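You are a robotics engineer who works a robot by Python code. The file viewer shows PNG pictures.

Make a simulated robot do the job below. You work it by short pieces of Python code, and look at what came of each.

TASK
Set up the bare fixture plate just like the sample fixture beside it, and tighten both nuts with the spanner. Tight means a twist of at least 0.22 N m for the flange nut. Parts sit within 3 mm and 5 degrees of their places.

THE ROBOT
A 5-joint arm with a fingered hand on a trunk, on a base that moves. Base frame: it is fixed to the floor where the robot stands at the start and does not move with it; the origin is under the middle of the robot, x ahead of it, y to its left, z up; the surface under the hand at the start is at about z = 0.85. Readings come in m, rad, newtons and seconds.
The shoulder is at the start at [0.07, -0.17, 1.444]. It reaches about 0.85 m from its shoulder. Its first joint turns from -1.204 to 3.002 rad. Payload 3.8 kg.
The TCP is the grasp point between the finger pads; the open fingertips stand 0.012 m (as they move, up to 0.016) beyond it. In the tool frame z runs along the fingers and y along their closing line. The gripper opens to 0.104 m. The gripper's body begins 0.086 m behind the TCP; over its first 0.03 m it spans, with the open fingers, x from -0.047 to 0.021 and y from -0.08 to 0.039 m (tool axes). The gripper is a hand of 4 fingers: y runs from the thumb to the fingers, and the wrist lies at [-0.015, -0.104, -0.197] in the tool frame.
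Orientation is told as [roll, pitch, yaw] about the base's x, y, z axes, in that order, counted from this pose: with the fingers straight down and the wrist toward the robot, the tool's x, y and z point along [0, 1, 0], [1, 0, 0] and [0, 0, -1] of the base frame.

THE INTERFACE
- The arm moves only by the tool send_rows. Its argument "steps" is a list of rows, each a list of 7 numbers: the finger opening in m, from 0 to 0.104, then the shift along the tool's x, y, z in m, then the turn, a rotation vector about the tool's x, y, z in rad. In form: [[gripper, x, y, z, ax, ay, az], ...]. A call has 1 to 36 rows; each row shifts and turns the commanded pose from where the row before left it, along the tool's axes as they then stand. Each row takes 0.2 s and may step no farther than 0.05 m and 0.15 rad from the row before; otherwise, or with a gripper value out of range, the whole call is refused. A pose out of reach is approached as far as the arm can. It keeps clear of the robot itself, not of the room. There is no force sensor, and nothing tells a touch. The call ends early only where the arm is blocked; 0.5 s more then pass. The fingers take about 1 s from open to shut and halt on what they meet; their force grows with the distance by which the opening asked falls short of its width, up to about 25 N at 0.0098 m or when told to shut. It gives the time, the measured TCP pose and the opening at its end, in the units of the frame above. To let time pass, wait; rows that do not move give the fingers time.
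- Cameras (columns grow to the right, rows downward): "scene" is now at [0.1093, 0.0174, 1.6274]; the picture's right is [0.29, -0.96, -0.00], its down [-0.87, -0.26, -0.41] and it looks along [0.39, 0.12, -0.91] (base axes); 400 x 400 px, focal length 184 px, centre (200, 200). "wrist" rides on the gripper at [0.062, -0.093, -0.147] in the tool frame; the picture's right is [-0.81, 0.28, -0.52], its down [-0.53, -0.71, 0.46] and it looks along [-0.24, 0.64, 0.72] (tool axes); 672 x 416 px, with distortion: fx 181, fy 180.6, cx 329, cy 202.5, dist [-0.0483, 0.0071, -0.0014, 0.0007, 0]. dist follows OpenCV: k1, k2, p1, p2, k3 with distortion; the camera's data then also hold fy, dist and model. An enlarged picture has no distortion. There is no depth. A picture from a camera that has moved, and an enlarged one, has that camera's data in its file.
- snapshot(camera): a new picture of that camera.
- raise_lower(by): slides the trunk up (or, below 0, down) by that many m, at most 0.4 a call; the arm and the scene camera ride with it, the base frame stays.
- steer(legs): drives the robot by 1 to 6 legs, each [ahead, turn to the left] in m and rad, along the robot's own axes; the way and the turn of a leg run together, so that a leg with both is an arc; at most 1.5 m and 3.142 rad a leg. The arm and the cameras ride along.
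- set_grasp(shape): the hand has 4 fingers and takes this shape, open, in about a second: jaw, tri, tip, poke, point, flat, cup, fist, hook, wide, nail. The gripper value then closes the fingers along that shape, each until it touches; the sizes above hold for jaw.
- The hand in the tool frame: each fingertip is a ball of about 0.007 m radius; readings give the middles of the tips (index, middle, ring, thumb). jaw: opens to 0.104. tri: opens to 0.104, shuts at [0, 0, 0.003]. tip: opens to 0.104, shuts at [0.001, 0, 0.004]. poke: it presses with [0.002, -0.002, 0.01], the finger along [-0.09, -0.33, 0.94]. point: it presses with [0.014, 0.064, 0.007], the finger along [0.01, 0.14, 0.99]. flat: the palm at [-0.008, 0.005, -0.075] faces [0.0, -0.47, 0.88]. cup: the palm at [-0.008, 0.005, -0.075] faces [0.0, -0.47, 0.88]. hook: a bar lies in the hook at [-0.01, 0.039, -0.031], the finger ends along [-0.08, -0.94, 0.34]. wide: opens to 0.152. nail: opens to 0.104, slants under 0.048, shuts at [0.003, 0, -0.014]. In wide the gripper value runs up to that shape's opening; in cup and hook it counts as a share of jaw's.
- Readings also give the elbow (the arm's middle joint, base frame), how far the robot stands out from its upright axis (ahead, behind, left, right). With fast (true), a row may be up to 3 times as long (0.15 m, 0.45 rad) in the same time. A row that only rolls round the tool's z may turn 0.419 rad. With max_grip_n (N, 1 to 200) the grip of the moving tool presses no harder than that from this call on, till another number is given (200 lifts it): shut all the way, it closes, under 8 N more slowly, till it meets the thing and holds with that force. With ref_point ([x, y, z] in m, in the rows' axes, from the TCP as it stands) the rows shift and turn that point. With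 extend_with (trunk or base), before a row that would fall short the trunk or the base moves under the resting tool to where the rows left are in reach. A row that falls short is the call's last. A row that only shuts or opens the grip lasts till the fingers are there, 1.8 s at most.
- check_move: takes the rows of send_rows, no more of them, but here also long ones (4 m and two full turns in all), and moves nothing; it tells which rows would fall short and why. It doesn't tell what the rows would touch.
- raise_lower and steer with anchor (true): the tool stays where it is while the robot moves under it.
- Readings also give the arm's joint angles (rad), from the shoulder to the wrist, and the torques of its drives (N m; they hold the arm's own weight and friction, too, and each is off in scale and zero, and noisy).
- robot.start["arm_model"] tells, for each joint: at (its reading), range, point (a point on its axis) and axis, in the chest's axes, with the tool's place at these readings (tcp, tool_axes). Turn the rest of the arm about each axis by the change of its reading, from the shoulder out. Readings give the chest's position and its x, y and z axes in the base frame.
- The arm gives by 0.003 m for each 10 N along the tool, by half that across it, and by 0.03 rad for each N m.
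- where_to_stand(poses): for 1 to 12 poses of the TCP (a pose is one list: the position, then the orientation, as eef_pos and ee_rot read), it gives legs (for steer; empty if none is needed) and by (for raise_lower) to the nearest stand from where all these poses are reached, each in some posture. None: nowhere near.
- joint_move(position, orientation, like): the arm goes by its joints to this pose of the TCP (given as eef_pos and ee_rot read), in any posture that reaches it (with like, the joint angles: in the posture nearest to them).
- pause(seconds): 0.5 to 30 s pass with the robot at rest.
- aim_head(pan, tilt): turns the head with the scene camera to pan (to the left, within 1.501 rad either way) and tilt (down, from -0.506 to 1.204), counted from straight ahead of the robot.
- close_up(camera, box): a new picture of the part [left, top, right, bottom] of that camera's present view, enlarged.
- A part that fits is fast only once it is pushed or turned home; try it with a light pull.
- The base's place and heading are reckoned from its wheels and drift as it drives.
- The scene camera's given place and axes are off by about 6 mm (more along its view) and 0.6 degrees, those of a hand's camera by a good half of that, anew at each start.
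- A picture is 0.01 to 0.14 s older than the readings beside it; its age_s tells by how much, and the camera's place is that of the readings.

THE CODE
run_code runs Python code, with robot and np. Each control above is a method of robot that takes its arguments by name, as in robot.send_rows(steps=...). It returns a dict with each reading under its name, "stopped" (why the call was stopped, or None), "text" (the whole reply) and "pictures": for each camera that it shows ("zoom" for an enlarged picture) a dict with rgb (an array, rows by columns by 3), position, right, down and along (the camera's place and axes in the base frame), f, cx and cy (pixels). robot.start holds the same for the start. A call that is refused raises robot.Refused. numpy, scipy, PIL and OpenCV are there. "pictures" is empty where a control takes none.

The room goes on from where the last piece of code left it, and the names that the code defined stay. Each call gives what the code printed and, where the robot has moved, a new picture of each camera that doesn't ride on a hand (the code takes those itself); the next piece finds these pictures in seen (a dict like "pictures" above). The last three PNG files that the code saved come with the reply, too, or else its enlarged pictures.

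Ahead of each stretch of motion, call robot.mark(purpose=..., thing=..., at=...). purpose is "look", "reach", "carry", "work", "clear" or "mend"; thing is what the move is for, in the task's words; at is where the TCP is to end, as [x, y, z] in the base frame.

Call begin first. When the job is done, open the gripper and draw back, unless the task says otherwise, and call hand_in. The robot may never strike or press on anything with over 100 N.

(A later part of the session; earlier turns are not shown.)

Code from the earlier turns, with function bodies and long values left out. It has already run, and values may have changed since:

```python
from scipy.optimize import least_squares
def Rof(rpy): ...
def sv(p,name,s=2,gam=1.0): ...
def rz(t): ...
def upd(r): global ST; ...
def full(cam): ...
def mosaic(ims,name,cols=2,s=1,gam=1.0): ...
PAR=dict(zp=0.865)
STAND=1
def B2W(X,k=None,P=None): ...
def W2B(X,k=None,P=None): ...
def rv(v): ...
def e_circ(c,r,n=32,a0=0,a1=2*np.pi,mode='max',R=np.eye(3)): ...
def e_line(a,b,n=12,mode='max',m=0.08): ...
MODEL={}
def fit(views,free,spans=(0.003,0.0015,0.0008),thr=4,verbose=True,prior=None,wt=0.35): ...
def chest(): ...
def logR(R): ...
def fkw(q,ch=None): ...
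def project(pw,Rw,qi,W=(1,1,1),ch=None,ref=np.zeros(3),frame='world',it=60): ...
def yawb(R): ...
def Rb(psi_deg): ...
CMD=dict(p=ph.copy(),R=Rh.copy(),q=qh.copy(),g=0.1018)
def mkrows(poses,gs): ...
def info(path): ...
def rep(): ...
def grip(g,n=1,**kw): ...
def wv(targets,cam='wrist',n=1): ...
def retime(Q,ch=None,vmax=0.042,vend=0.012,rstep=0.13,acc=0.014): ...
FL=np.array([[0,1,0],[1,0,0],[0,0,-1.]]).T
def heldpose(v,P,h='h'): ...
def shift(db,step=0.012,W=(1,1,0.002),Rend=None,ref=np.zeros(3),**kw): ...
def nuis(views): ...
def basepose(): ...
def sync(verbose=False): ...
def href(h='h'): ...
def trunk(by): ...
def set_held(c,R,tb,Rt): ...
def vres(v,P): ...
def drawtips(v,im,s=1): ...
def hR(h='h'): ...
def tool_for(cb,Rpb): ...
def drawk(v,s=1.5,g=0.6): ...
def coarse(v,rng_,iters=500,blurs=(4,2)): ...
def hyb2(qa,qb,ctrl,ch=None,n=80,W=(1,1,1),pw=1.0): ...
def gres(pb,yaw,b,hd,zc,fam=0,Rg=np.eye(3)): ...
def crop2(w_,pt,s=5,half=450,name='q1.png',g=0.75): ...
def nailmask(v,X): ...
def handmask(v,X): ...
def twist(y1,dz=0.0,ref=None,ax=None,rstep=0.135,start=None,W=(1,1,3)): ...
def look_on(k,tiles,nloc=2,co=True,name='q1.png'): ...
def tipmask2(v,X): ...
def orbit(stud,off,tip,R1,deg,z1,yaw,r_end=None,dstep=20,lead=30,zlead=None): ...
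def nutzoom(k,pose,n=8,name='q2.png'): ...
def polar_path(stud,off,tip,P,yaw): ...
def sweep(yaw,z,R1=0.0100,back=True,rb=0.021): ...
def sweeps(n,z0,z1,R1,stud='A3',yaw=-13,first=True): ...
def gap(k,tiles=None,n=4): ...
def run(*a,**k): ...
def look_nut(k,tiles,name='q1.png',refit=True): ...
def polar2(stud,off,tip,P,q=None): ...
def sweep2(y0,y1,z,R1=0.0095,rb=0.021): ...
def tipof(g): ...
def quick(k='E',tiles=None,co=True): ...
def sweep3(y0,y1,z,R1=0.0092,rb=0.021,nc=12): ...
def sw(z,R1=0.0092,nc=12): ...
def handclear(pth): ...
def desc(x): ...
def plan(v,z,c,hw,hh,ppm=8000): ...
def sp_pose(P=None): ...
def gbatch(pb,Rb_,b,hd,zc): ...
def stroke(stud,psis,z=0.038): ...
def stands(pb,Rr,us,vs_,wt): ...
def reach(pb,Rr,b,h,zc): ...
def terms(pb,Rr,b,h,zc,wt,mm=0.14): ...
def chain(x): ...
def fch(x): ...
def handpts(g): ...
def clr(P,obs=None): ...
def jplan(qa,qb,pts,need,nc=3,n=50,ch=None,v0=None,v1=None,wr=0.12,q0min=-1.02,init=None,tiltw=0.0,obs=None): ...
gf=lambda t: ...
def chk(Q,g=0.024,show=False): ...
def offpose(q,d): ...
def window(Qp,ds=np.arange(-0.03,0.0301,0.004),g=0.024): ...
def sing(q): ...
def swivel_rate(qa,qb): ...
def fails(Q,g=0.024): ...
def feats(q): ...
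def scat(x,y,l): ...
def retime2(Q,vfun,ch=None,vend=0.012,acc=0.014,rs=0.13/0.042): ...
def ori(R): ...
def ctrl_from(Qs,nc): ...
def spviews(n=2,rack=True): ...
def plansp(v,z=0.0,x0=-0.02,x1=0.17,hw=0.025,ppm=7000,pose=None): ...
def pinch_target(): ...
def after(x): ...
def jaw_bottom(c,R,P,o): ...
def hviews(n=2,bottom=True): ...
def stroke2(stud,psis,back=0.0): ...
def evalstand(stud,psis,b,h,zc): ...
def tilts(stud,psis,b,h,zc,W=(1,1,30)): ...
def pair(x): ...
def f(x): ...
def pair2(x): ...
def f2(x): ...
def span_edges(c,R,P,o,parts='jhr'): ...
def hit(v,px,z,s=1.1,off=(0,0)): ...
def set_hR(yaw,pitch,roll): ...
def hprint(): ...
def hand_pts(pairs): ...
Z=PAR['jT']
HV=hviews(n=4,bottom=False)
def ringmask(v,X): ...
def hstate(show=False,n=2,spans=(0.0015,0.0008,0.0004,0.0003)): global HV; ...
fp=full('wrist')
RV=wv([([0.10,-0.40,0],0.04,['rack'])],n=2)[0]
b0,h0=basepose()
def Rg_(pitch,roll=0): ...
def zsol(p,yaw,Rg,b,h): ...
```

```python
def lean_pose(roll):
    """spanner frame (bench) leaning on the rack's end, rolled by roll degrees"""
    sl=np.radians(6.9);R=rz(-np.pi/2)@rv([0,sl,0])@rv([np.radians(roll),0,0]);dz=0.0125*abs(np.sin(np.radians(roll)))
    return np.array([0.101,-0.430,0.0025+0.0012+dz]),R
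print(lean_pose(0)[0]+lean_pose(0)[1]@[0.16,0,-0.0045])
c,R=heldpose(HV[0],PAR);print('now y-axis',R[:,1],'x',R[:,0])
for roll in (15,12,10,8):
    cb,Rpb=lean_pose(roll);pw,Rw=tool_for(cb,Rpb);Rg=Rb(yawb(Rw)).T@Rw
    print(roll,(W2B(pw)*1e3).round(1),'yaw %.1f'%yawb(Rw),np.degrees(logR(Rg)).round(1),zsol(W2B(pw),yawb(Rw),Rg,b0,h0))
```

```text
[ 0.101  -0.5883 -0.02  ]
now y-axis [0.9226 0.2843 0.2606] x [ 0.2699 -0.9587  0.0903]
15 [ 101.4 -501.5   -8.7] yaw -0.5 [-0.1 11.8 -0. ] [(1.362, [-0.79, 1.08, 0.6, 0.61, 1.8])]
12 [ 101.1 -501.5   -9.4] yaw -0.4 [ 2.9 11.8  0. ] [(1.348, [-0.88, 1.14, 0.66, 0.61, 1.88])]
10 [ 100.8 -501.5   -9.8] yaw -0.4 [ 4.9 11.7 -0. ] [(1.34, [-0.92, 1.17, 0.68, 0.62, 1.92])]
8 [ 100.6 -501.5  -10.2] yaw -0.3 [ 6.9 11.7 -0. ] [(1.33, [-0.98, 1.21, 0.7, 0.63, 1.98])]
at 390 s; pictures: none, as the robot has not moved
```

```python
cb,Rpb=lean_pose(11);pw,Rw=tool_for(cb,Rpb)
robot.mark(purpose='mend',thing='spanner: lean it on the rack for a firm grip',at=pw.tolist())
r=trunk(0.05);hstate(True)
pw,Rw=tool_for(cb+[0,0,0.003],Rpb)
qe=project(pw,Rw,np.array([-0.9,1.15,0.67,0.61,1.9]),(1,1,3));Q=hyb2(CMD['q'],qe,[pw+rz(PAR[f'sa{STAND}'])@[0.012,0.002,0.03]])
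pth=retime(Q,vmax=0.014,vend=0.008,rstep=0.05);info(pth);print(fails([o[2] for o in pth],0))
def spz(o):
    c=W2B(o[0]+o[1]@href());R=rz(-PAR[f'sa{STAND}'])@o[1]@hR();return c,R
for o in pth:
    c,R=spz(o);print((W2B(o[0])*1e3).round(1),'jaw',(c*1e3).round(1),'low %.1f ring %.1f roll %.1f'%((c+R@[0.005,-0.0135,-Z])[2]*1e3,(c+R@[0.158,-0.004,-0.0045])[2]*1e3,np.degrees(R[2,1])),o[2].round(2))
```

```text
t 390.8 bench mm [ 181.8 -483.8   41.6] err mm [ 1.8  0.7 -2.2] rot err [ 1.  1. -0.] yaw 15.4 tilt 0.2 open 0.0073 chest z 1.3436 tq [-2.04, 12.32, -3.86, 0.01, 0.14]
   jaw [73.16 -1.   -0.76] pinch [ 2.42 -0.46 -6.83] yaw -0.44 pitch -4.90 roll -14.78
   res [0.62, 0.57] jaw bench [ 160.6 -414.9   42.8] low edge z 36.6 ring z 51.6 tips [[4.5, 9.2, -13.9], [-9.3, -3.3, -56.8], [3.3, -13.3, -14.9]]
rows 9 margin 0.22 maxtilt 13.1 end [ 0.101  -0.5015 -0.0067] yaw -0.4 tilt 13.1 q [-0.91  1.16  0.66  0.63  1.92]
([], '')
[ 172.7 -486.3   41.4] jaw [ 153.  -415.8   43.8] low 38.3 ring 48.5 roll 14.2 [-0.91  1.31  0.68  0.61  1.73]
[ 160.6 -489.    37.1] jaw [ 142.4 -418.3   42. ] low 36.6 ring 41.3 roll 13.3 [-0.92  1.29  0.67  0.64  1.75]
[ 148.5 -491.7   32.1] jaw [ 132.1 -420.8   39.5] low 34.1 ring 33.5 roll 12.6 [-0.93  1.28  0.66  0.66  1.78]
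[ 136.6 -494.3   26.4] jaw [ 122.6 -423.2   36.1] low 30.7 ring 25.1 roll 11.8 [-0.93  1.26  0.65  0.68  1.8 ]
[ 125.5 -496.7   19.8] jaw [ 114.2 -425.4   31.6] low 26.2 ring 16.1 roll 11.2 [-0.93  1.23  0.65  0.69  1.83]
[ 116.  -498.7   12.7] jaw [ 107.8 -427.2   26.2] low 20.8 ring 7.1 roll 10.6 [-0.93  1.21  0.65  0.68  1.86]
[ 108.5 -500.2    5.3] jaw [ 103.5 -428.7   20.1] low 14.7 ring -1.9 roll 10.3 [-0.92  1.19  0.65  0.67  1.88]
[ 103.2 -501.2   -2.2] jaw [ 101.5 -429.7   13.6] low 8.1 ring -10.7 roll 10.2 [-0.91  1.17  0.66  0.65  1.9 ]
[ 101.  -501.5   -6.7] jaw [ 101.2 -430.2    9.6] low 4.1 ring -15.8 roll 10.3 [-0.91  1.16  0.66  0.63  1.92]
at 391 s; pictures: scene, a.png
```

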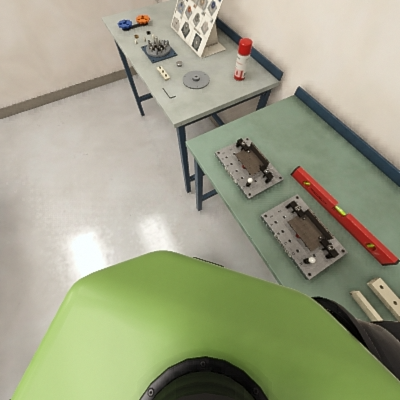

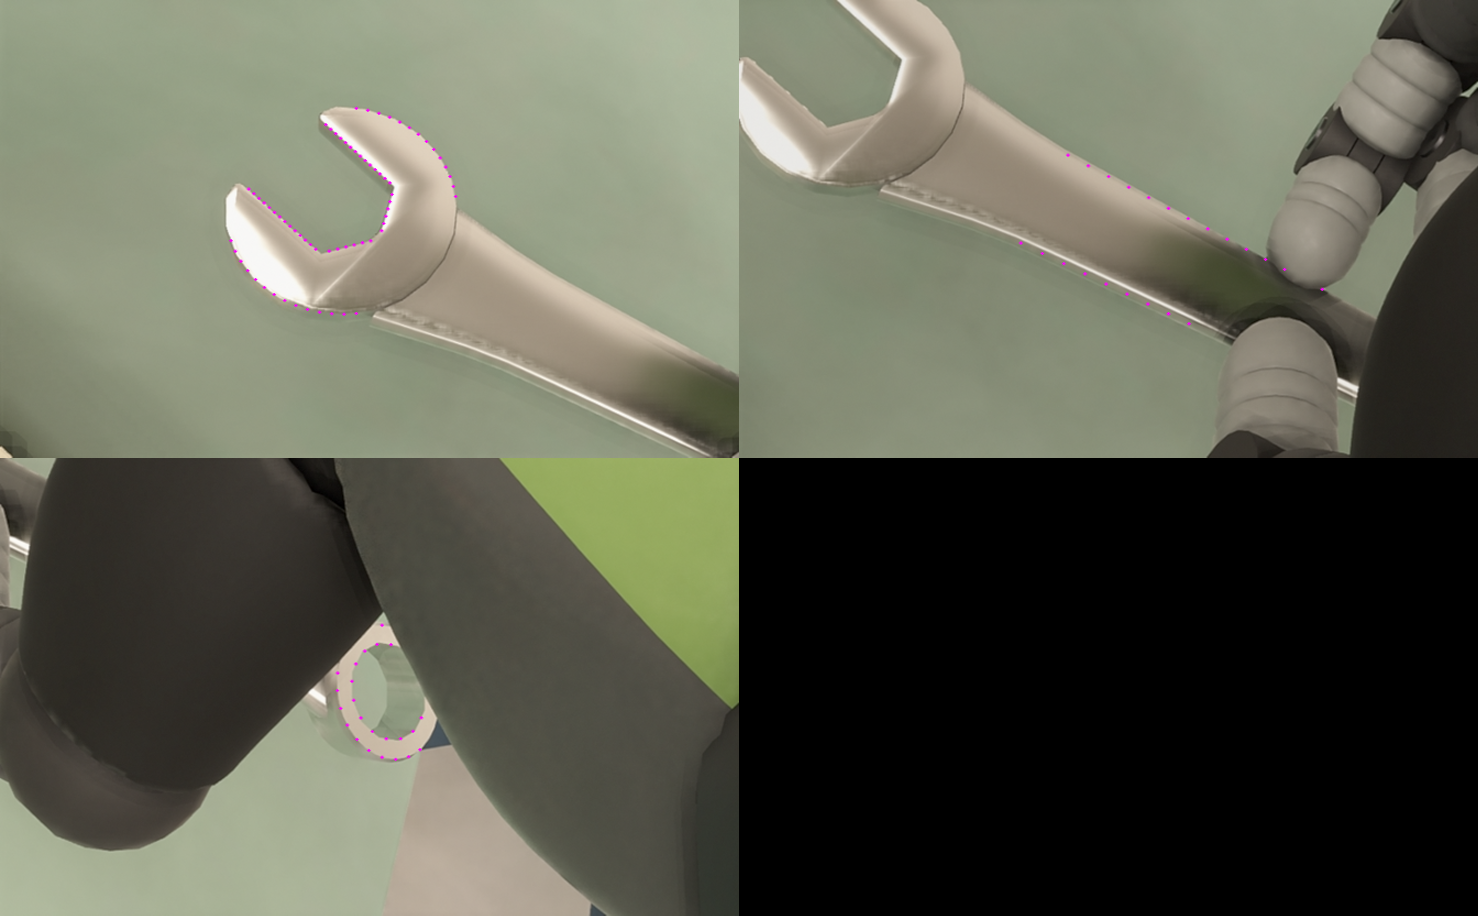

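```python
r=run(pth,g=0.0);hstate()
RV=wv([([0.10,-0.42,0],0.03,['rack'])],n=2)[0];RV.keep=None
sv(drawk(RV,1.5,0.9),'a.png',1)
```

```text
t 393.4 bench mm [ 102.1 -501.5   -7.9] err mm [ 1.1 -0.  -1.2] rot err [0. 2. 2.] yaw -0.3 tilt 13.1 open 0.0068 chest z 1.3434 tq [-4.39, 11.68, -3.44, 0.08, 0.07]
   jaw [72.82  0.32  2.4 ] pinch [ 2.28 -0.31 -5.65] yaw 0.51 pitch -6.50 roll -14.76
   res [0.53, 0.74] jaw bench [ 102.6 -430.4    5.9] low edge z 0.9 ring z -13.5 tips [[4.5, 9.2, -13.9], [-9.3, -3.3, -56.8], [3.3, -13.3, -14.9]]
at 393 s; pictures: scene, a.png
```

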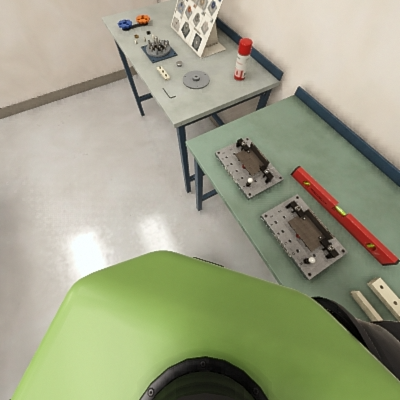

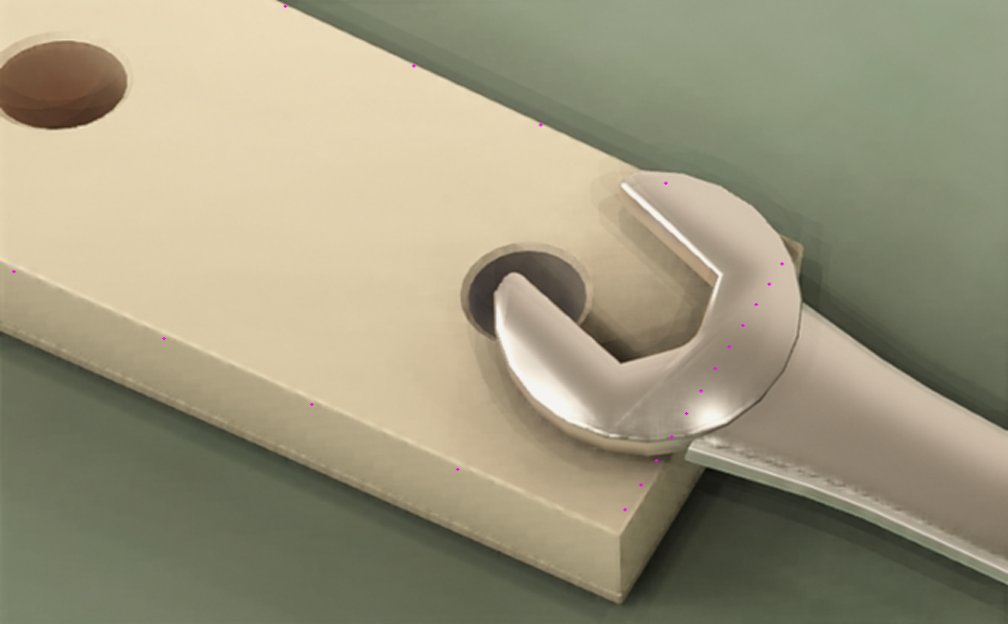

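```python
pth=shift([-0.0008,0,-0.0038],W=(1,1,1),nmin=3);info(pth)
rows=mkrows([o[:2] for o in pth],[0]*len(pth))+[[0,0,0,0,0,0,0],[0.014,0,0,0,0,0,0],[0.028,0,0,0,0,0,0]]
print(robot.check_move(steps=rows)['text'][:60])
r=upd(robot.send_rows(steps=rows));CMD['g']=0.028;sync();rep();print(r['stopped'],ST['fingertips'])
PAR.update(ju=0.102,jv=-0.430,jz=0.0038,ja=-np.pi/2,jp=np.radians(6.9));PAR['jr0']=0.0
def sp_pose(P=None):
    P=P or PAR;return np.array([P['ju'],P['jv'],P['jz']]),rz(P['ja'])@rv([0,P['jp'],0])@rv([P['jr0'],0,0])
SV10=spviews(rack=False);SV10[1].keep=handmask;SV10[2].keep=ringmask
mosaic([drawk(v,1.1,0.8) for v in SV10],'a.png',2)
```

```text
rows 3 margin 0.25 maxtilt 12.8 end [ 0.1004 -0.5015 -0.0107] yaw -0.6 tilt 12.6 q [-0.9   1.15  0.66  0.62  1.9 ]
every row is in reach
fingertips at the last pose, as now be
t 395.6 bench mm [ 100.2 -501.8  -10.1] err mm [-0.3 -0.5  0.5] rot err [1. 2. 1.] yaw -0.5 tilt 12.7 open 0.0282 chest z 1.342 tq [-3.96, 11.06, -3.24, 0.03, 0.06]
None [[0.0018, 0.021, -0.0149], [-0.0088, -0.0041, -0.0485], [-0.0247, -0.0066, -0.0562], [0.0022, -0.0219, -0.0154]]
at 396 s; pictures: scene, a.png
```

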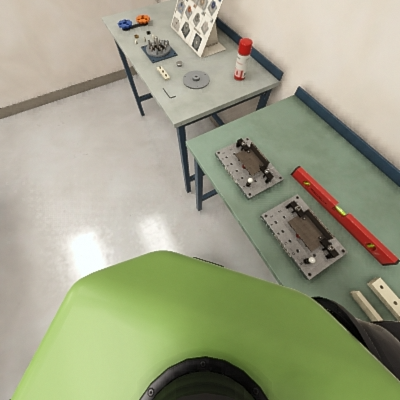

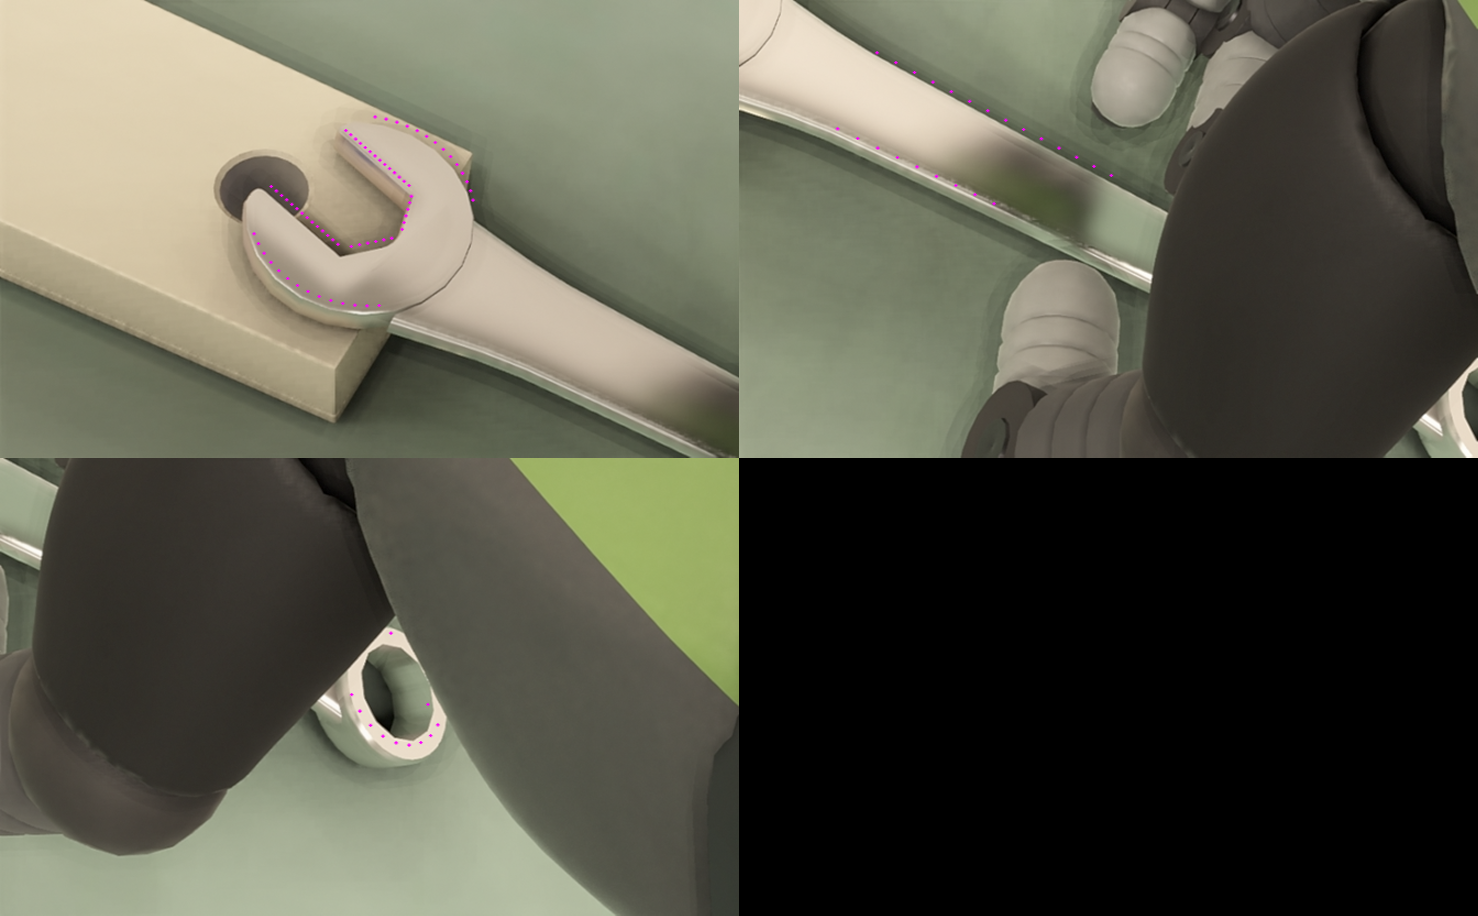

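```python
def rack_edges(P,o):
    c=np.array([P['racku'],P['rackv'],P['rackz']]);w,l=P['rackw'],P['rackl']
    return [e_line(c+[-w,-l+0.004,0],c+[-w,-l+0.05,0],12,'near'),e_line(c+[w,-l+0.035,0],c+[w,-l+0.06,0],8,'max'),e_circ(c+[0,-0.026*3,0],P['rhi'],16,mode='near')]
r=trunk(0.040)
SV11=spviews(rack=False);SV11[1].keep=handmask;SV11[2].keep=ringmask
r=upd(robot.set_grasp(shape='tri'));CMD['g']=0.104;sync();rep();print(r['stopped'],ST['fingertips'])
SV12=spviews(rack=False);SV12[2].keep=ringmask
VV=[SV10[0],SV10[2],SV11[0],SV12[0]];nu=nuis(VV);base={'ju':.003,'jv':.003,'jz':.001,'ja':.02,'jp':0.005,'jr0':0.01}
fit(VV,{**base,**nu},(0.002,0.001,0.0005,0.0003),prior={**{k:0 for k in nu},'jz':0.0038,'jp':np.radians(6.9),'jr0':0},thr=2.5)
mosaic([drawk(v,1.1,0.8) for v in SV12+SV11[:1]],'a.png',2)
```

```text
t 396.7 bench mm [ 101.9 -500.5   28.4] err mm [ 1.2  0.9 -0.4] rot err [1. 2. 0.] yaw -0.5 tilt 12.7 open 0.0282 chest z 1.3821 tq [-4.14, 11.59, -3.44, 0.15, 0.08]
t 397.6 bench mm [ 100.6 -500.9   28.3] err mm [ 0.1  0.4 -0.4] rot err [0. 2. 0.] yaw -0.5 tilt 12.7 open 0.0944 chest z 1.3821 tq [-3.81, 11.37, -3.22, 0.06, 0.04]
None [[0.007, 0.0537, 0.0042], [-0.009, 0.0545, 0.0039], [-0.0247, -0.0066, -0.0562], [0.0011, -0.0586, 0.0028]]
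views [(68, 0.74), (5, 0.3), (67, 0.5), (68, 0.51)]
ju=101.43(0.52)  jv=-430.28(0.49)  jz=2.81(0.55)  ja=-1569.20(2.43)  jp=121.72(3.47)  jr0=2.39(6.46)
at 399 s; pictures: scene, a.png
```

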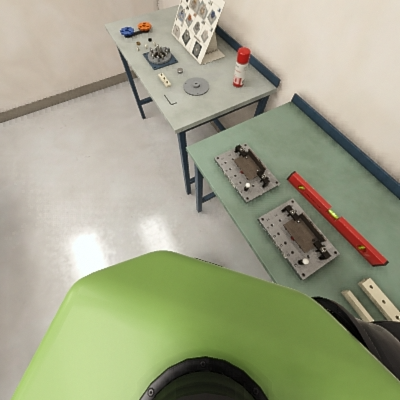

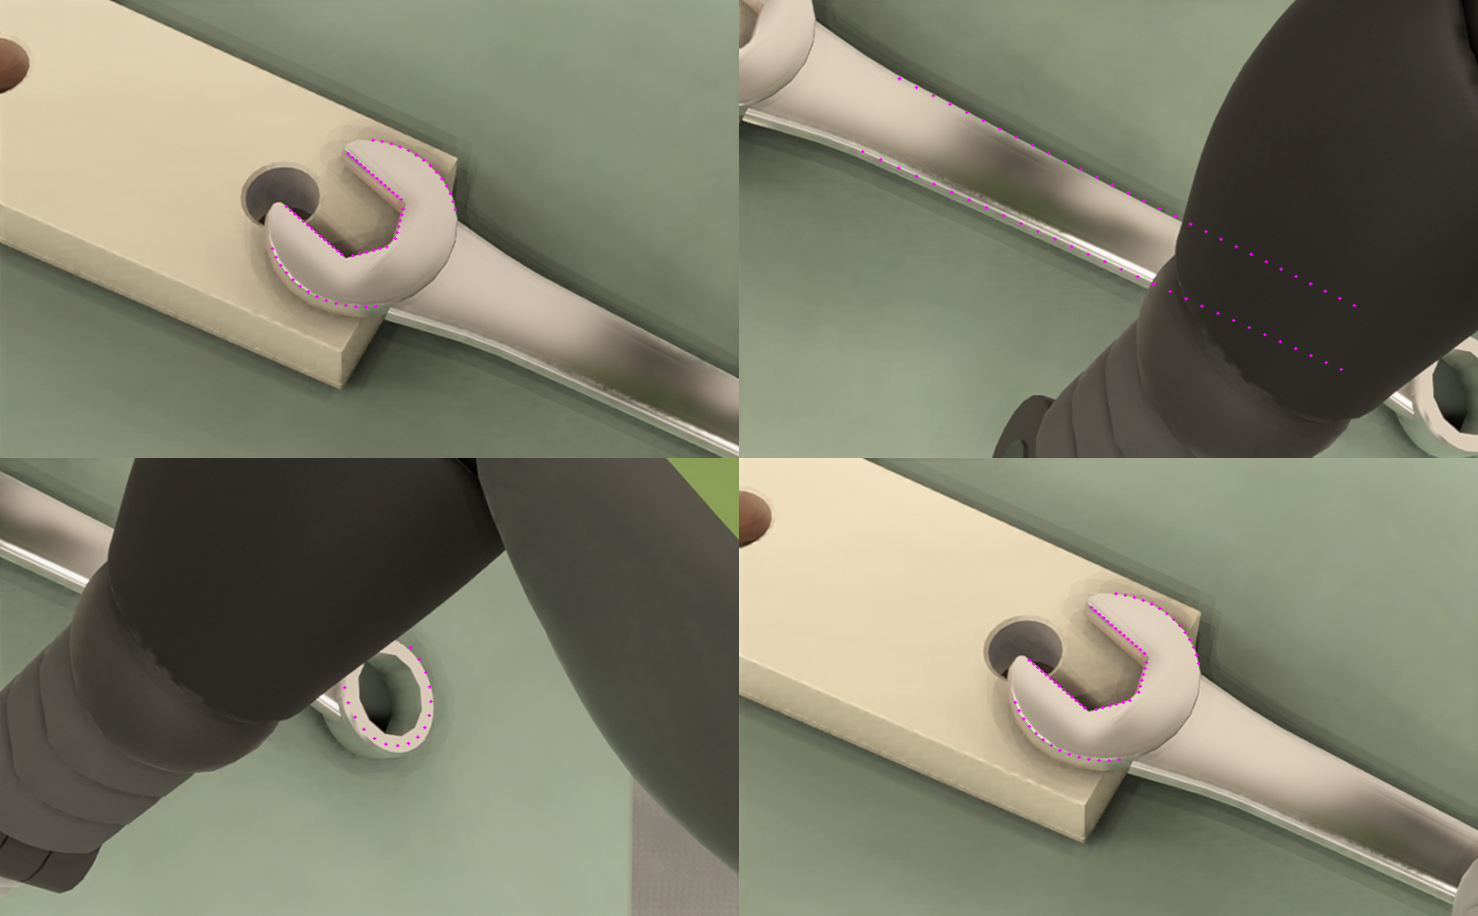

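```python
LG=0.070
pt,ps=pinch_target();print(pt,ps)
Rt_=Rb(ps)@Rg_(6.95);pG=B2W(pt+[0,0,0.0008])-Rt_@[0,-0.0008,0.0036]
qe=project(pG,Rt_,CMD['q'],(1,1,3));print(W2B(pG),qe,np.degrees(logR(Rt_.T@fkw(qe)[1])))
Q=hyb2(CMD['q'],qe,[pG+[0,0,0.015]]);pth=retime(Q,vmax=0.007,vend=0.006,rstep=0.03);info(pth);print(fails([o[2] for o in pth]))
robot.mark(purpose='reach',thing='spanner',at=pG.tolist())
n=len(pth);r=run(pth,g=[0.104+(0.03-0.104)*min(1,(k+1)/(n-2)) for k in range(n)],max_grip_n=10);print(ST['fingertips'])
SV13=spviews(rack=False);SV13[1].keep=handmask
mosaic([drawk(SV13[0],1.1,0.8),drawtips(SV13[1],drawk(SV13[1],1.1,0.8),1.1),drawk(SV13[2],1.1,0.8)],'a.png',2)
```

```text
[ 0.1005 -0.4998 -0.0057] 1.1062622010811367
[ 0.1013 -0.5002 -0.0013] [-0.8103  1.0787  0.6768  0.502   1.7338] [0.1142 0.0733 0.0078]
rows 5 margin 0.27 maxtilt 11.7 end [ 0.1013 -0.5002 -0.0013] yaw 1.1 tilt 7.0 q [-0.81  1.08  0.68  0.5   1.73]
([], '')
t 402.3 bench mm [  99.8 -498.6   -0.2] err mm [-1.6  1.6  1.1] rot err [-1. -2. -5.] yaw 0.8 tilt 6.9 open 0.0341 chest z 1.3847 tq [-4.2, 11.59, -2.77, 0.07, 0.07]
[[0.0079, 0.0218, 0.0042], [-0.0088, 0.0253, 0.0029], [-0.0247, -0.0066, -0.0562], [-0.0002, -0.0222, 0.0024]]
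at 402 s; pictures: scene, a.png
```

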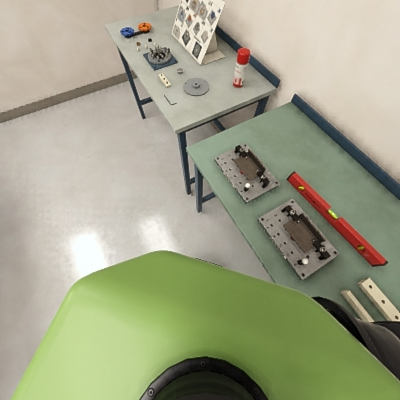

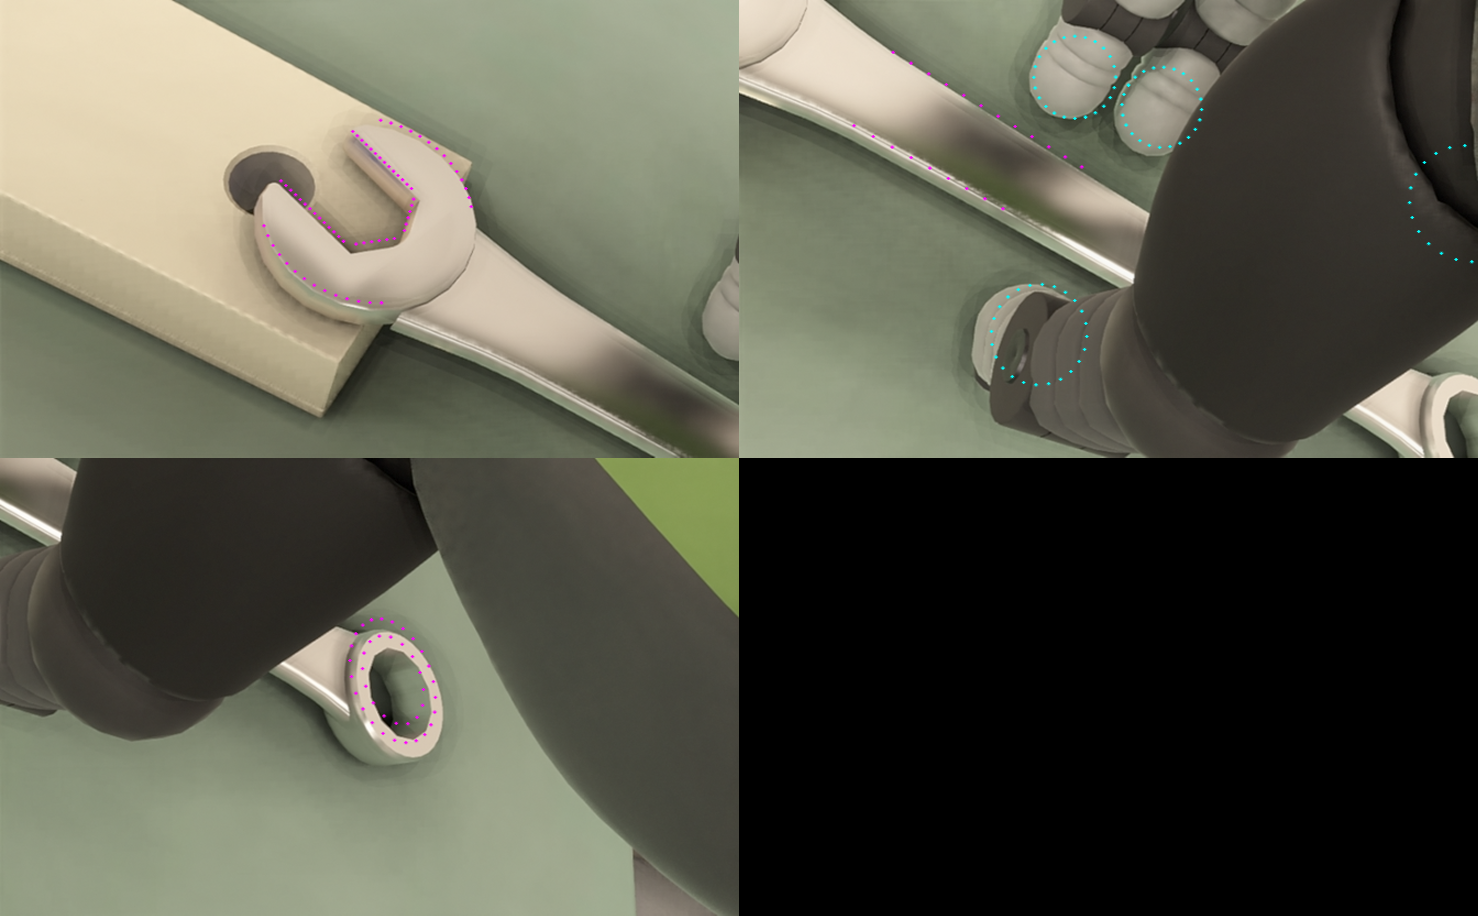

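```python
def rack_edges(P,o):
    c=np.array([P['racku'],P['rackv'],P['rackz']]);w,l=P['rackw'],P['rackl']
    return [e_line(c+[-w,-l+0.004,0],c+[-w,-l+0.06,0],16,'near'),e_line(c+[w,-l+0.036,0],c+[w,-l+0.065,0],10,'max'),e_line(c+[-w,-l+0.004,-0.02],c+[-w,-l+0.05,-0.02],10,'near')]
MODEL['racke']=rack_edges
RVs=[]
for v in (SV10[0],SV11[0],SV12[0],SV13[0]): v.objs=['spj','racke']
SV12[2].keep=lambda v,X:(X-sp_pose()[0])@sp_pose()[1][:,1]<0.003
SV13[2].keep=None
VV=[SV10[0],SV11[0],SV12[0],SV12[2],SV13[0],SV13[2]];nu=nuis(VV)
for k in nu:
    if int(k[-1])<3: nu[k]=0.0015
pr={**{k:0 for k in nu},'jz':0.004,'jp':np.radians(6.9),'jr0':0,'jt':0.0045,'jL':0.151}
fit(VV,{**base,**nu},(0.002,0.001,0.0005),prior=pr,thr=2.5,verbose=False)
fit(VV,{**base,**nu,'jt':.001,'jL':.001,'jr':.0003},(0.0005,0.0003),prior=pr,thr=2.5)
tb,Rt=SV13[0].toolb();pt,ps=pinch_target();c,R=sp_pose();print(tb,pt,ps,'handle in tool',(Rt.T@(pt-tb)*1e3).round(1),'ring bottom',c+R@[0.161,0,-PAR['jt']],'head at edge',c+R@[0.01,0,-Z])
mosaic([drawk(SV13[0],1.1,0.8),drawk(SV13[2],1.1,0.8),drawk(SV12[0],1.1,0.8),drawk(SV12[2],1.1,0.8)],'a.png',2)
```

```text
views [(97, 0.47), (103, 0.31), (104, 0.31), (20, 0.25), (96, 0.65), (40, 0.35)]
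ju=99.99(0.13)  jv=-430.66(0.74)  jz=4.28(0.28)  ja=-1577.35(1.87)  jp=119.48(3.26)  jr0=1.70(4.30)  jt=4.74(0.61)  jL=151.19(0.48)  jr=10.17(0.05)
[ 0.0995 -0.4994  0.0001] [ 0.0985 -0.5001 -0.0041] 0.6389456320572435 handle in tool [-1.2 -1.   4.1] ring bottom [ 0.099  -0.5899 -0.0196] head at edge [ 0.0999 -0.4403  0.0006]
at 402 s; pictures: a.png
```

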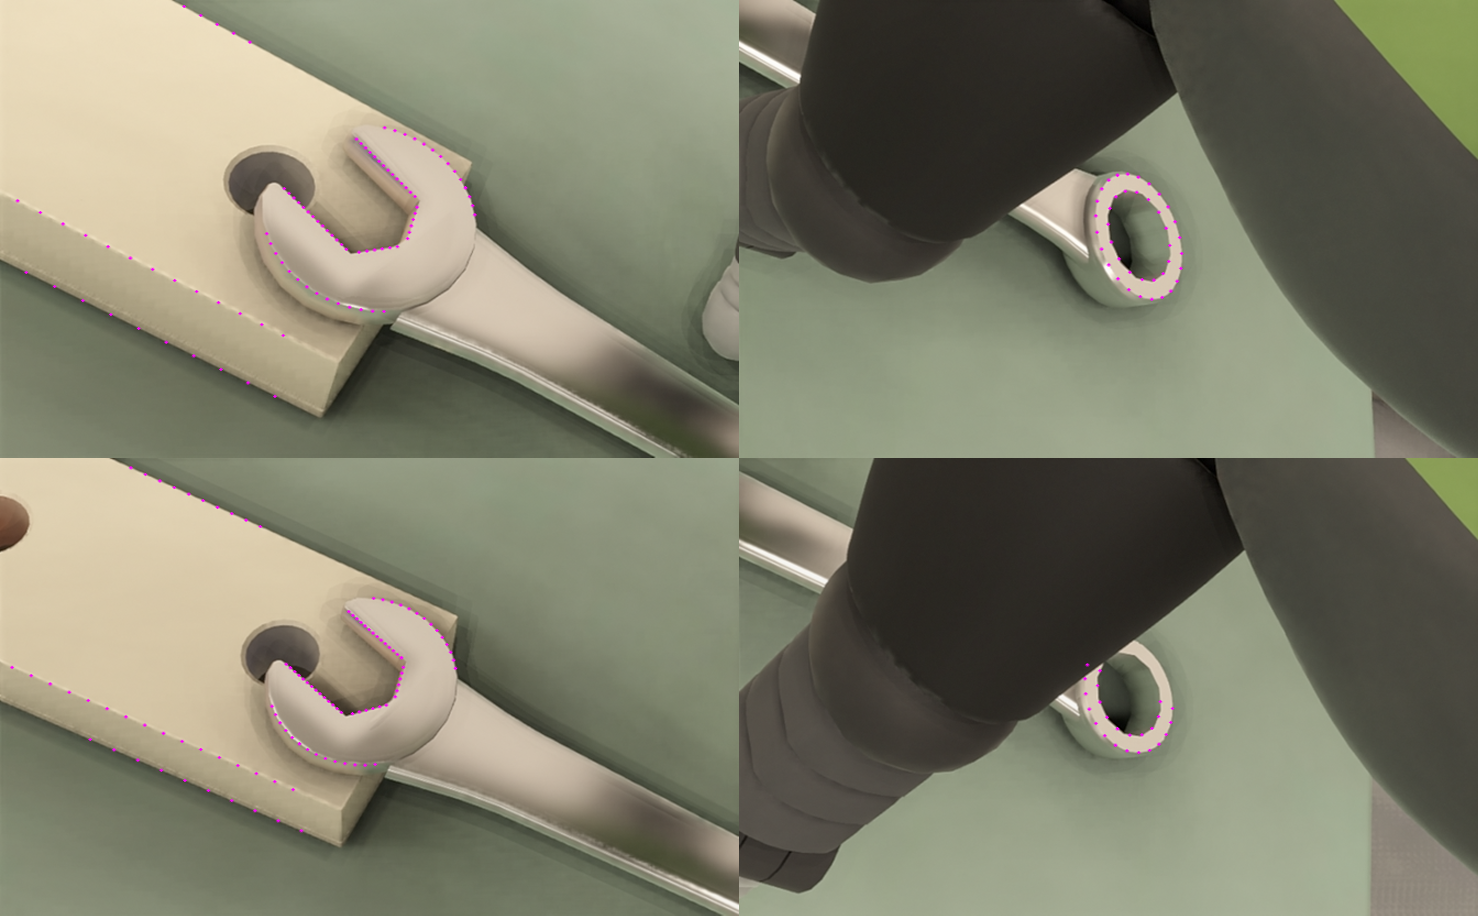

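```python
set_held(c,R,tb,Rt)
r=grip(0.0,max_grip_n=10)
def hstate(show=False,n=2,spans=(0.0015,0.0008,0.0004,0.0003),quiet=False):
    global HV
    HV=hviews(n=n,bottom=False);HV[2].keep=None
    fit([HV[0],HV[2]],{'hx':.005,'hy':.005,'hz':.005,'ha':.05,'hb':.05,'hc':.1},spans,thr=2.5,verbose=False);hprint()
    c,R=heldpose(HV[0],PAR);print('   res',[round(float(np.mean(np.minimum(np.abs(vres(x,PAR)),2))),2) for x in (HV[0],HV[2])],'jaw bench',(c*1e3).round(1),'tips',(np.array(ST['fingertips'])[[0,1,3]]*1e3).round(1).tolist())
    if show: mosaic([drawk(HV[0],1.1,0.8),drawtips(HV[1],drawk(HV[1],1.1,0.8),1.1),drawk(HV[2],1.1,0.8)],'a.png',2)
hstate(True)
```

```text
held [68.7459  1.4489  4.2262] [-0.3086  0.0864 91.1675]
t 403.8 bench mm [  99.6 -498.7   -0.1] err mm [-1.8  1.6  1.1] rot err [-1. -3. -5.] yaw 0.8 tilt 6.9 open 0.0076 chest z 1.3847 tq [-4.15, 11.73, -2.75, 0.04, 0.02]
tips [[9.1, 8.5, 5.5], [-8.5, 10.0, 3.6], [-24.7, -6.6, -56.2], [-0.1, -14.8, 3.4]]
   jaw [69.22  1.32  3.54] pinch [-1.76 -0.44  3.54] yaw 1.42 pitch 0.00 roll 0.15
   res [0.86, 0.35] jaw bench [ 100.3 -431.     3.7] tips [[9.1, 8.5, 5.5], [-8.5, 10.0, 3.6], [-0.1, -14.8, 3.4]]
at 404 s; pictures: scene, a.png
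```

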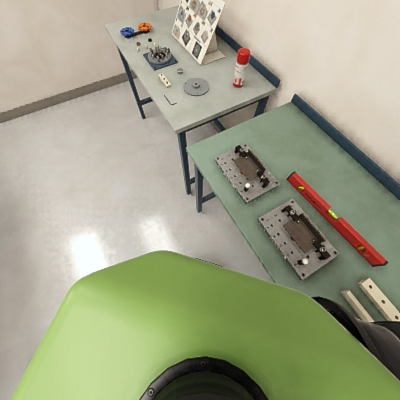

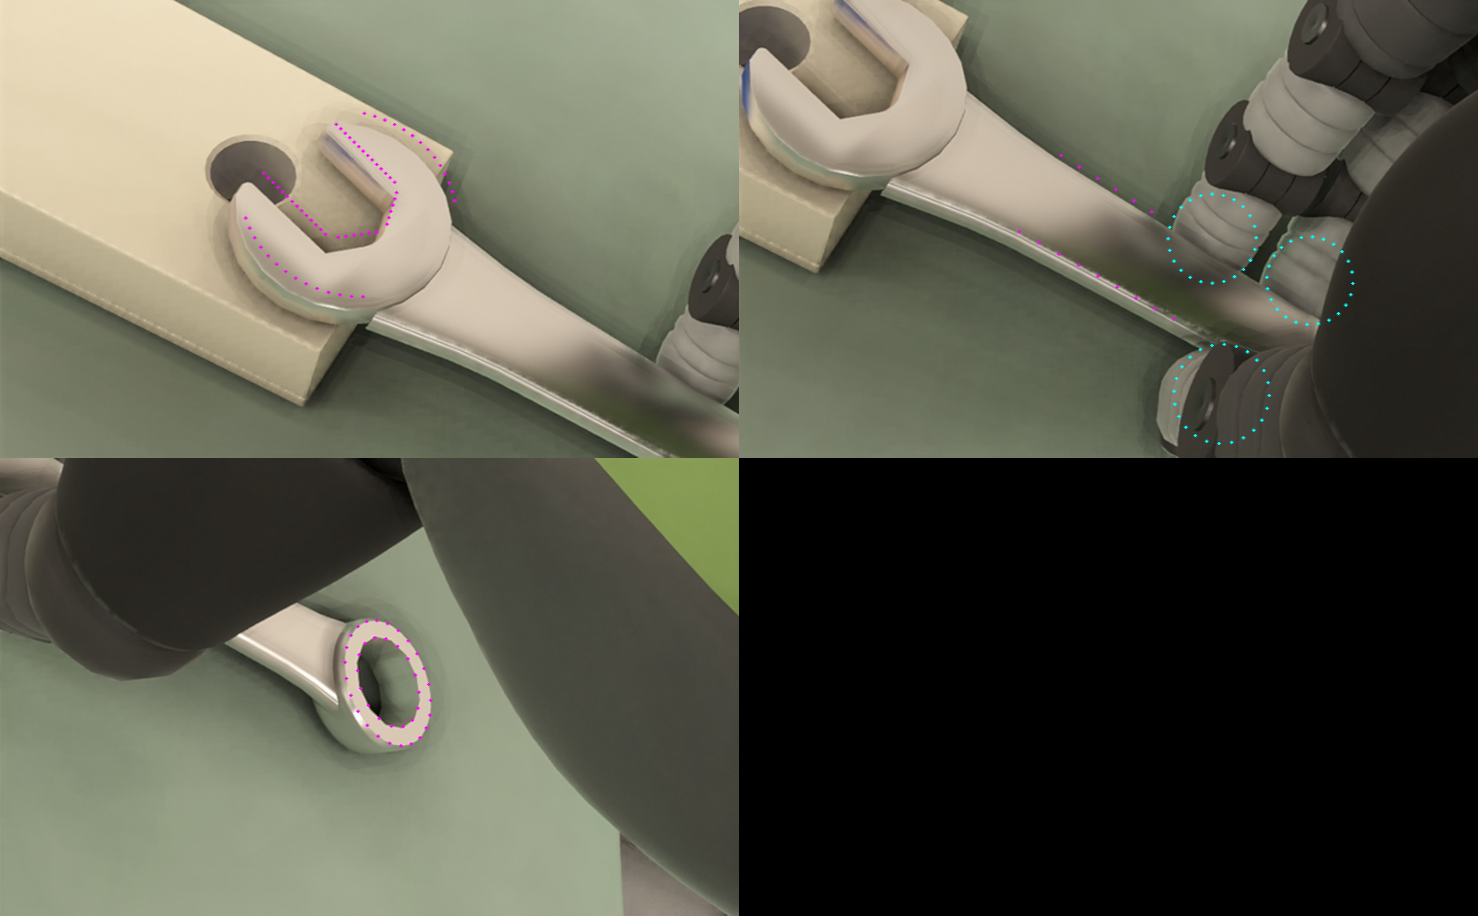

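```python
def hcoarse(v,sy=0.002,sx=0.001,sz=0.0005):
    """shift the jaw end only, the ring stays"""
    R0_=hR();r0=href()+R0_@[0.151,0,0];coarse(v,{'hy':sy,'hx':sx,'hz':sz},iters=300,blurs=(3,1.5))
    d=r0-href();d/=np.linalg.norm(d);w=logR(rv(np.cross(R0_[:,0],d))@R0_@FL.T);PAR.update(ha=w[0],hb=w[1],hc=w[2])
def hstate(show=False,n=2,spans=(0.0012,0.0007,0.0004,0.0003),co=True):
    global HV
    HV=hviews(n=n,bottom=False);HV[2].keep=None
    if co: hcoarse(HV[0])
    fit([HV[0],HV[2]],{'hx':.005,'hy':.005,'hz':.002,'ha':.05,'hb':.05,'hc':.1},spans,thr=2.5,verbose=False);hprint()
    c,R=heldpose(HV[0],PAR);print('   res',[round(float(np.mean(np.minimum(np.abs(vres(x,PAR)),2))),2) for x in (HV[0],HV[2])],'jaw bench',(c*1e3).round(1),'tips',(np.array(ST['fingertips'])[[0,1,3]]*1e3).round(1).tolist())
    if show: mosaic([drawk(HV[0],1.1,0.8),drawtips(HV[1],drawk(HV[1],1.1,0.8),1.1),drawk(HV[2],1.1,0.8)],'a.png',2)
hstate(True)
tb,Rt=HV[0].toolb();v=wv([(tb+Rt@[0.003,0,0.003],0.014,[])],n=3)[0];crop2(v,tb+Rt@[0.003,0,0.003],2.5,420,'b.png',0.65);None
```

```text
jaw [68.73 -0.6   4.2 ] pinch [-2.26 -1.31  4.14] yaw 0.58 pitch -0.05 roll -0.13
   res [0.63, 0.38] jaw bench [  98.4 -431.4    2.9] tips [[9.1, 8.5, 5.5], [-8.5, 10.0, 3.6], [-0.1, -14.8, 3.4]]
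at 404 s; pictures: a.png, b.png
```

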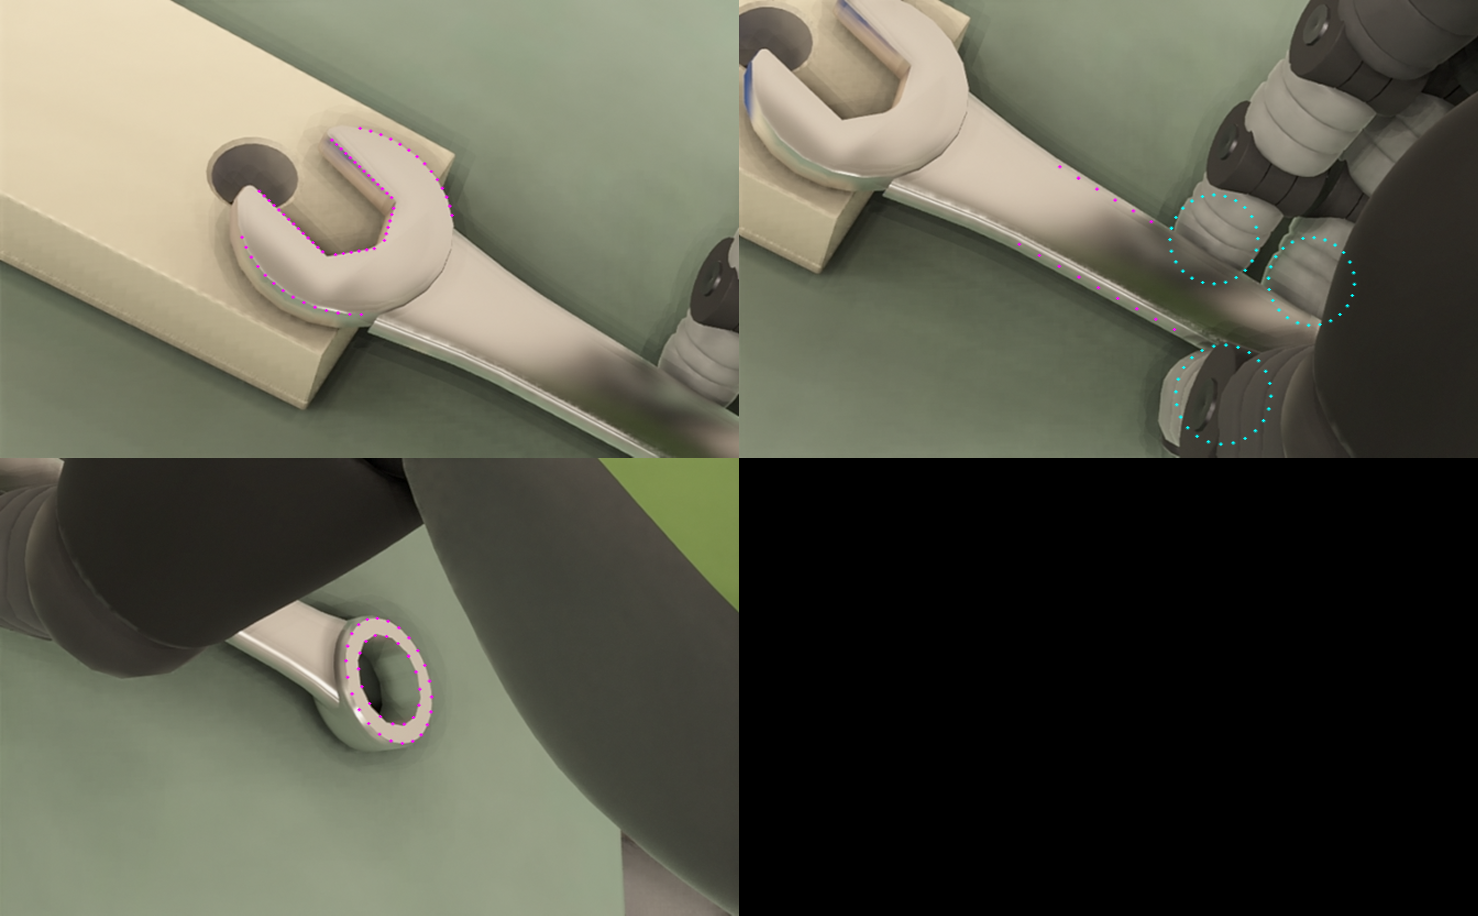

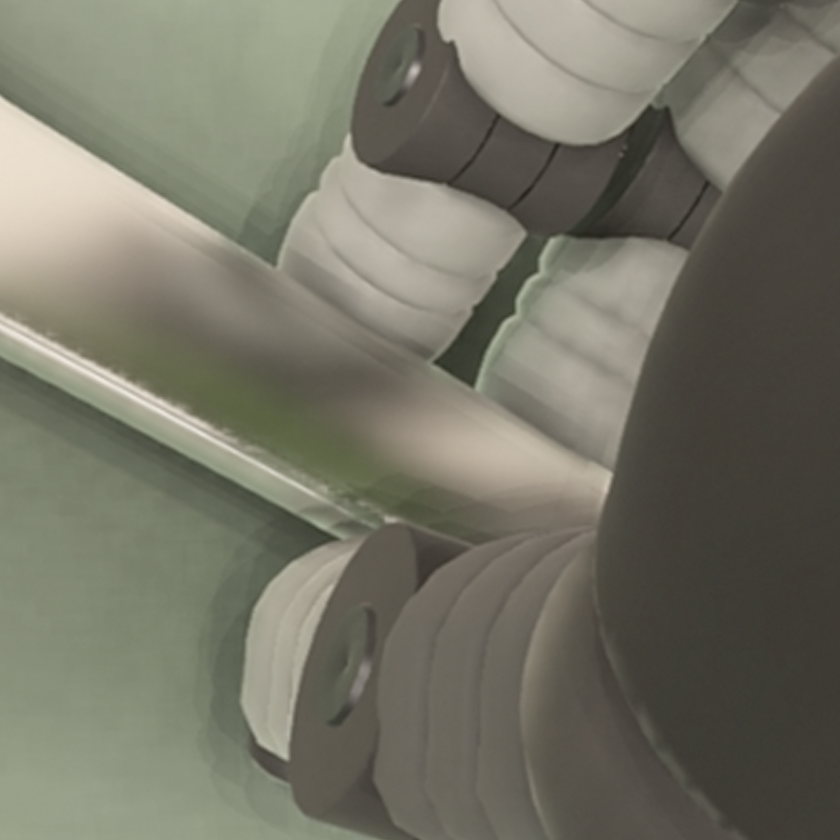

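```python
b0,h0=basepose()
psE=np.array([18.2,8,-3,-15,-28]);psA=np.array([-21.6,-32,-43,-55,-68]);wt=wtA=np.array([1.4,1,1,0.6,0.25])
pbE,RrE=stroke2('E3',psE);pbA,RrA=stroke2('A3',psA)
for nm,pb_,Rr_ in (('E',pbE,RrE),('A',pbA,RrA)):
  print(nm)
  for u in np.arange(-0.64,-0.43,0.04):
    line=''
    for v in np.arange(-0.25,0.06,0.05):
        best=None
        for hi in (50,70):
            s_=least_squares(lambda x:terms(pb_,Rr_,(u,v),x[0],x[1],wt),[hi+np.degrees(np.arctan2(pb_[1,1]-v,pb_[1,0]-u)),1.42],x_scale=[10,0.05],bounds=([0,1.25],[140,1.485]))
            if best is None or s_.cost<best.cost: best=s_
        line+=' | %4.1f h%3.0f z%.2f'%(np.abs(best.fun).max(),*best.x)
    print('%.2f'%u,line)
s_=least_squares(lambda x:np.r_[terms(pbE,RrE,x[:2],x[2],x[3],wt),terms(pbA,RrA,x[:2],x[2],x[3],wt)],[-0.55,-0.1,62,1.44],x_scale=[.05,.05,10,.05],bounds=([-1,-1,0,1.25],[0,1,140,1.485]));print(s_.x)
tilts('E3',psE,s_.x[:2],s_.x[2],s_.x[3]);tilts('A3',psA,s_.x[:2],s_.x[2],s_.x[3])
```

```text
E
-0.64  |  9.1 h 97 z1.48 |  7.4 h 89 z1.48 |  6.0 h 82 z1.48 |  4.7 h 76 z1.48 |  3.6 h 71 z1.48 |  2.5 h 68 z1.48 |  2.1 h 66 z1.48
-0.60  |  7.7 h 88 z1.48 |  5.7 h 80 z1.48 |  4.3 h 74 z1.48 |  3.2 h 69 z1.48 |  2.5 h 65 z1.48 |  1.8 h 61 z1.48 |  1.5 h 58 z1.48
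-0.56  |  3.6 h 77 z1.48 |  2.3 h 74 z1.48 |  1.3 h 68 z1.48 |  0.8 h 63 z1.48 |  0.6 h 59 z1.48 |  0.8 h 55 z1.48 |  1.0 h 51 z1.47
-0.52  |  0.1 h 76 z1.48 |  0.1 h 69 z1.46 |  0.2 h 63 z1.45 |  0.2 h 57 z1.44 |  0.2 h 52 z1.44 |  0.5 h 48 z1.44 |  0.8 h 43 z1.44
-0.48  |  0.4 h 73 z1.43 |  0.9 h 66 z1.41 |  1.2 h 58 z1.40 |  1.3 h 52 z1.40 |  1.0 h 46 z1.40 |  0.5 h 41 z1.41 |  0.5 h 37 z1.41
-0.44  |  2.7 h 74 z1.39 |  3.0 h 64 z1.37 |  3.4 h 55 z1.35 |  3.0 h 47 z1.35 |  2.4 h 41 z1.36 |  1.6 h 36 z1.38 |  0.8 h 31 z1.39
A
-0.64  |  3.9 h 78 z1.42 |  2.9 h 76 z1.47 |  2.4 h 73 z1.48 |  2.6 h 68 z1.48 |  2.9 h 64 z1.48 |  3.3 h 60 z1.48 |  3.9 h 55 z1.48
-0.60  |  1.9 h 82 z1.47 |  1.5 h 78 z1.48 |  1.5 h 74 z1.48 |  1.6 h 70 z1.48 |  1.7 h 66 z1.48 |  2.0 h 62 z1.48 |  2.4 h 57 z1.48
-0.56  |  0.6 h 84 z1.48 |  0.6 h 80 z1.48 |  0.7 h 77 z1.48 |  0.7 h 73 z1.48 |  0.6 h 69 z1.48 |  0.5 h 65 z1.48 |  0.4 h 60 z1.48
-0.52  |  1.1 h 86 z1.48 |  2.0 h 83 z1.48 |  2.5 h 80 z1.48 |  2.2 h 76 z1.48 |  1.6 h 73 z1.48 |  1.5 h 68 z1.47 |  1.1 h 62 z1.46
-0.48  |  3.5 h 89 z1.48 |  4.4 h 86 z1.48 |  4.5 h 83 z1.48 |  3.7 h 81 z1.48 |  3.8 h 78 z1.48 |  4.0 h 73 z1.47 |  3.8 h 66 z1.45
-0.44  |  5.8 h 92 z1.48 |  6.2 h 90 z1.48 |  5.8 h 88 z1.48 |  5.1 h 86 z1.48 |  6.3 h 83 z1.48 |  6.8 h 79 z1.45 |  7.4 h 71 z1.43
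[-0.5939  0.0425 57.8642  1.485 ]
[-0.5939  0.0425] 57.86417189316245 1.4849999999999999 18: roll -0.3 pitch -0.1 | 8: roll 1.0 pitch -0.1 | -3: roll 0.6 pitch -0.2 | -15: roll -1.1 pitch 0.5 | -28: roll -3.5 pitch 2.0 [-0.78  1.03  1.15 -0.05  1.56] [-0.81  0.98  1.53 -0.87  2.17]
[-0.5939  0.0425] 57.86417189316245 1.4849999999999999 -22: roll -0.9 pitch 0.1 | -32: roll 0.0 pitch -0.0 | -43: roll 0.7 pitch -0.1 | -55: roll 1.0 pitch -0.2 | -68: roll 0.7 pitch -0.2 [-0.39  0.73  1.58 -1.17  1.68] [-0.07  0.51  1.46 -1.75  2.14]
at 404 s; pictures: none, as the robot has not moved
```

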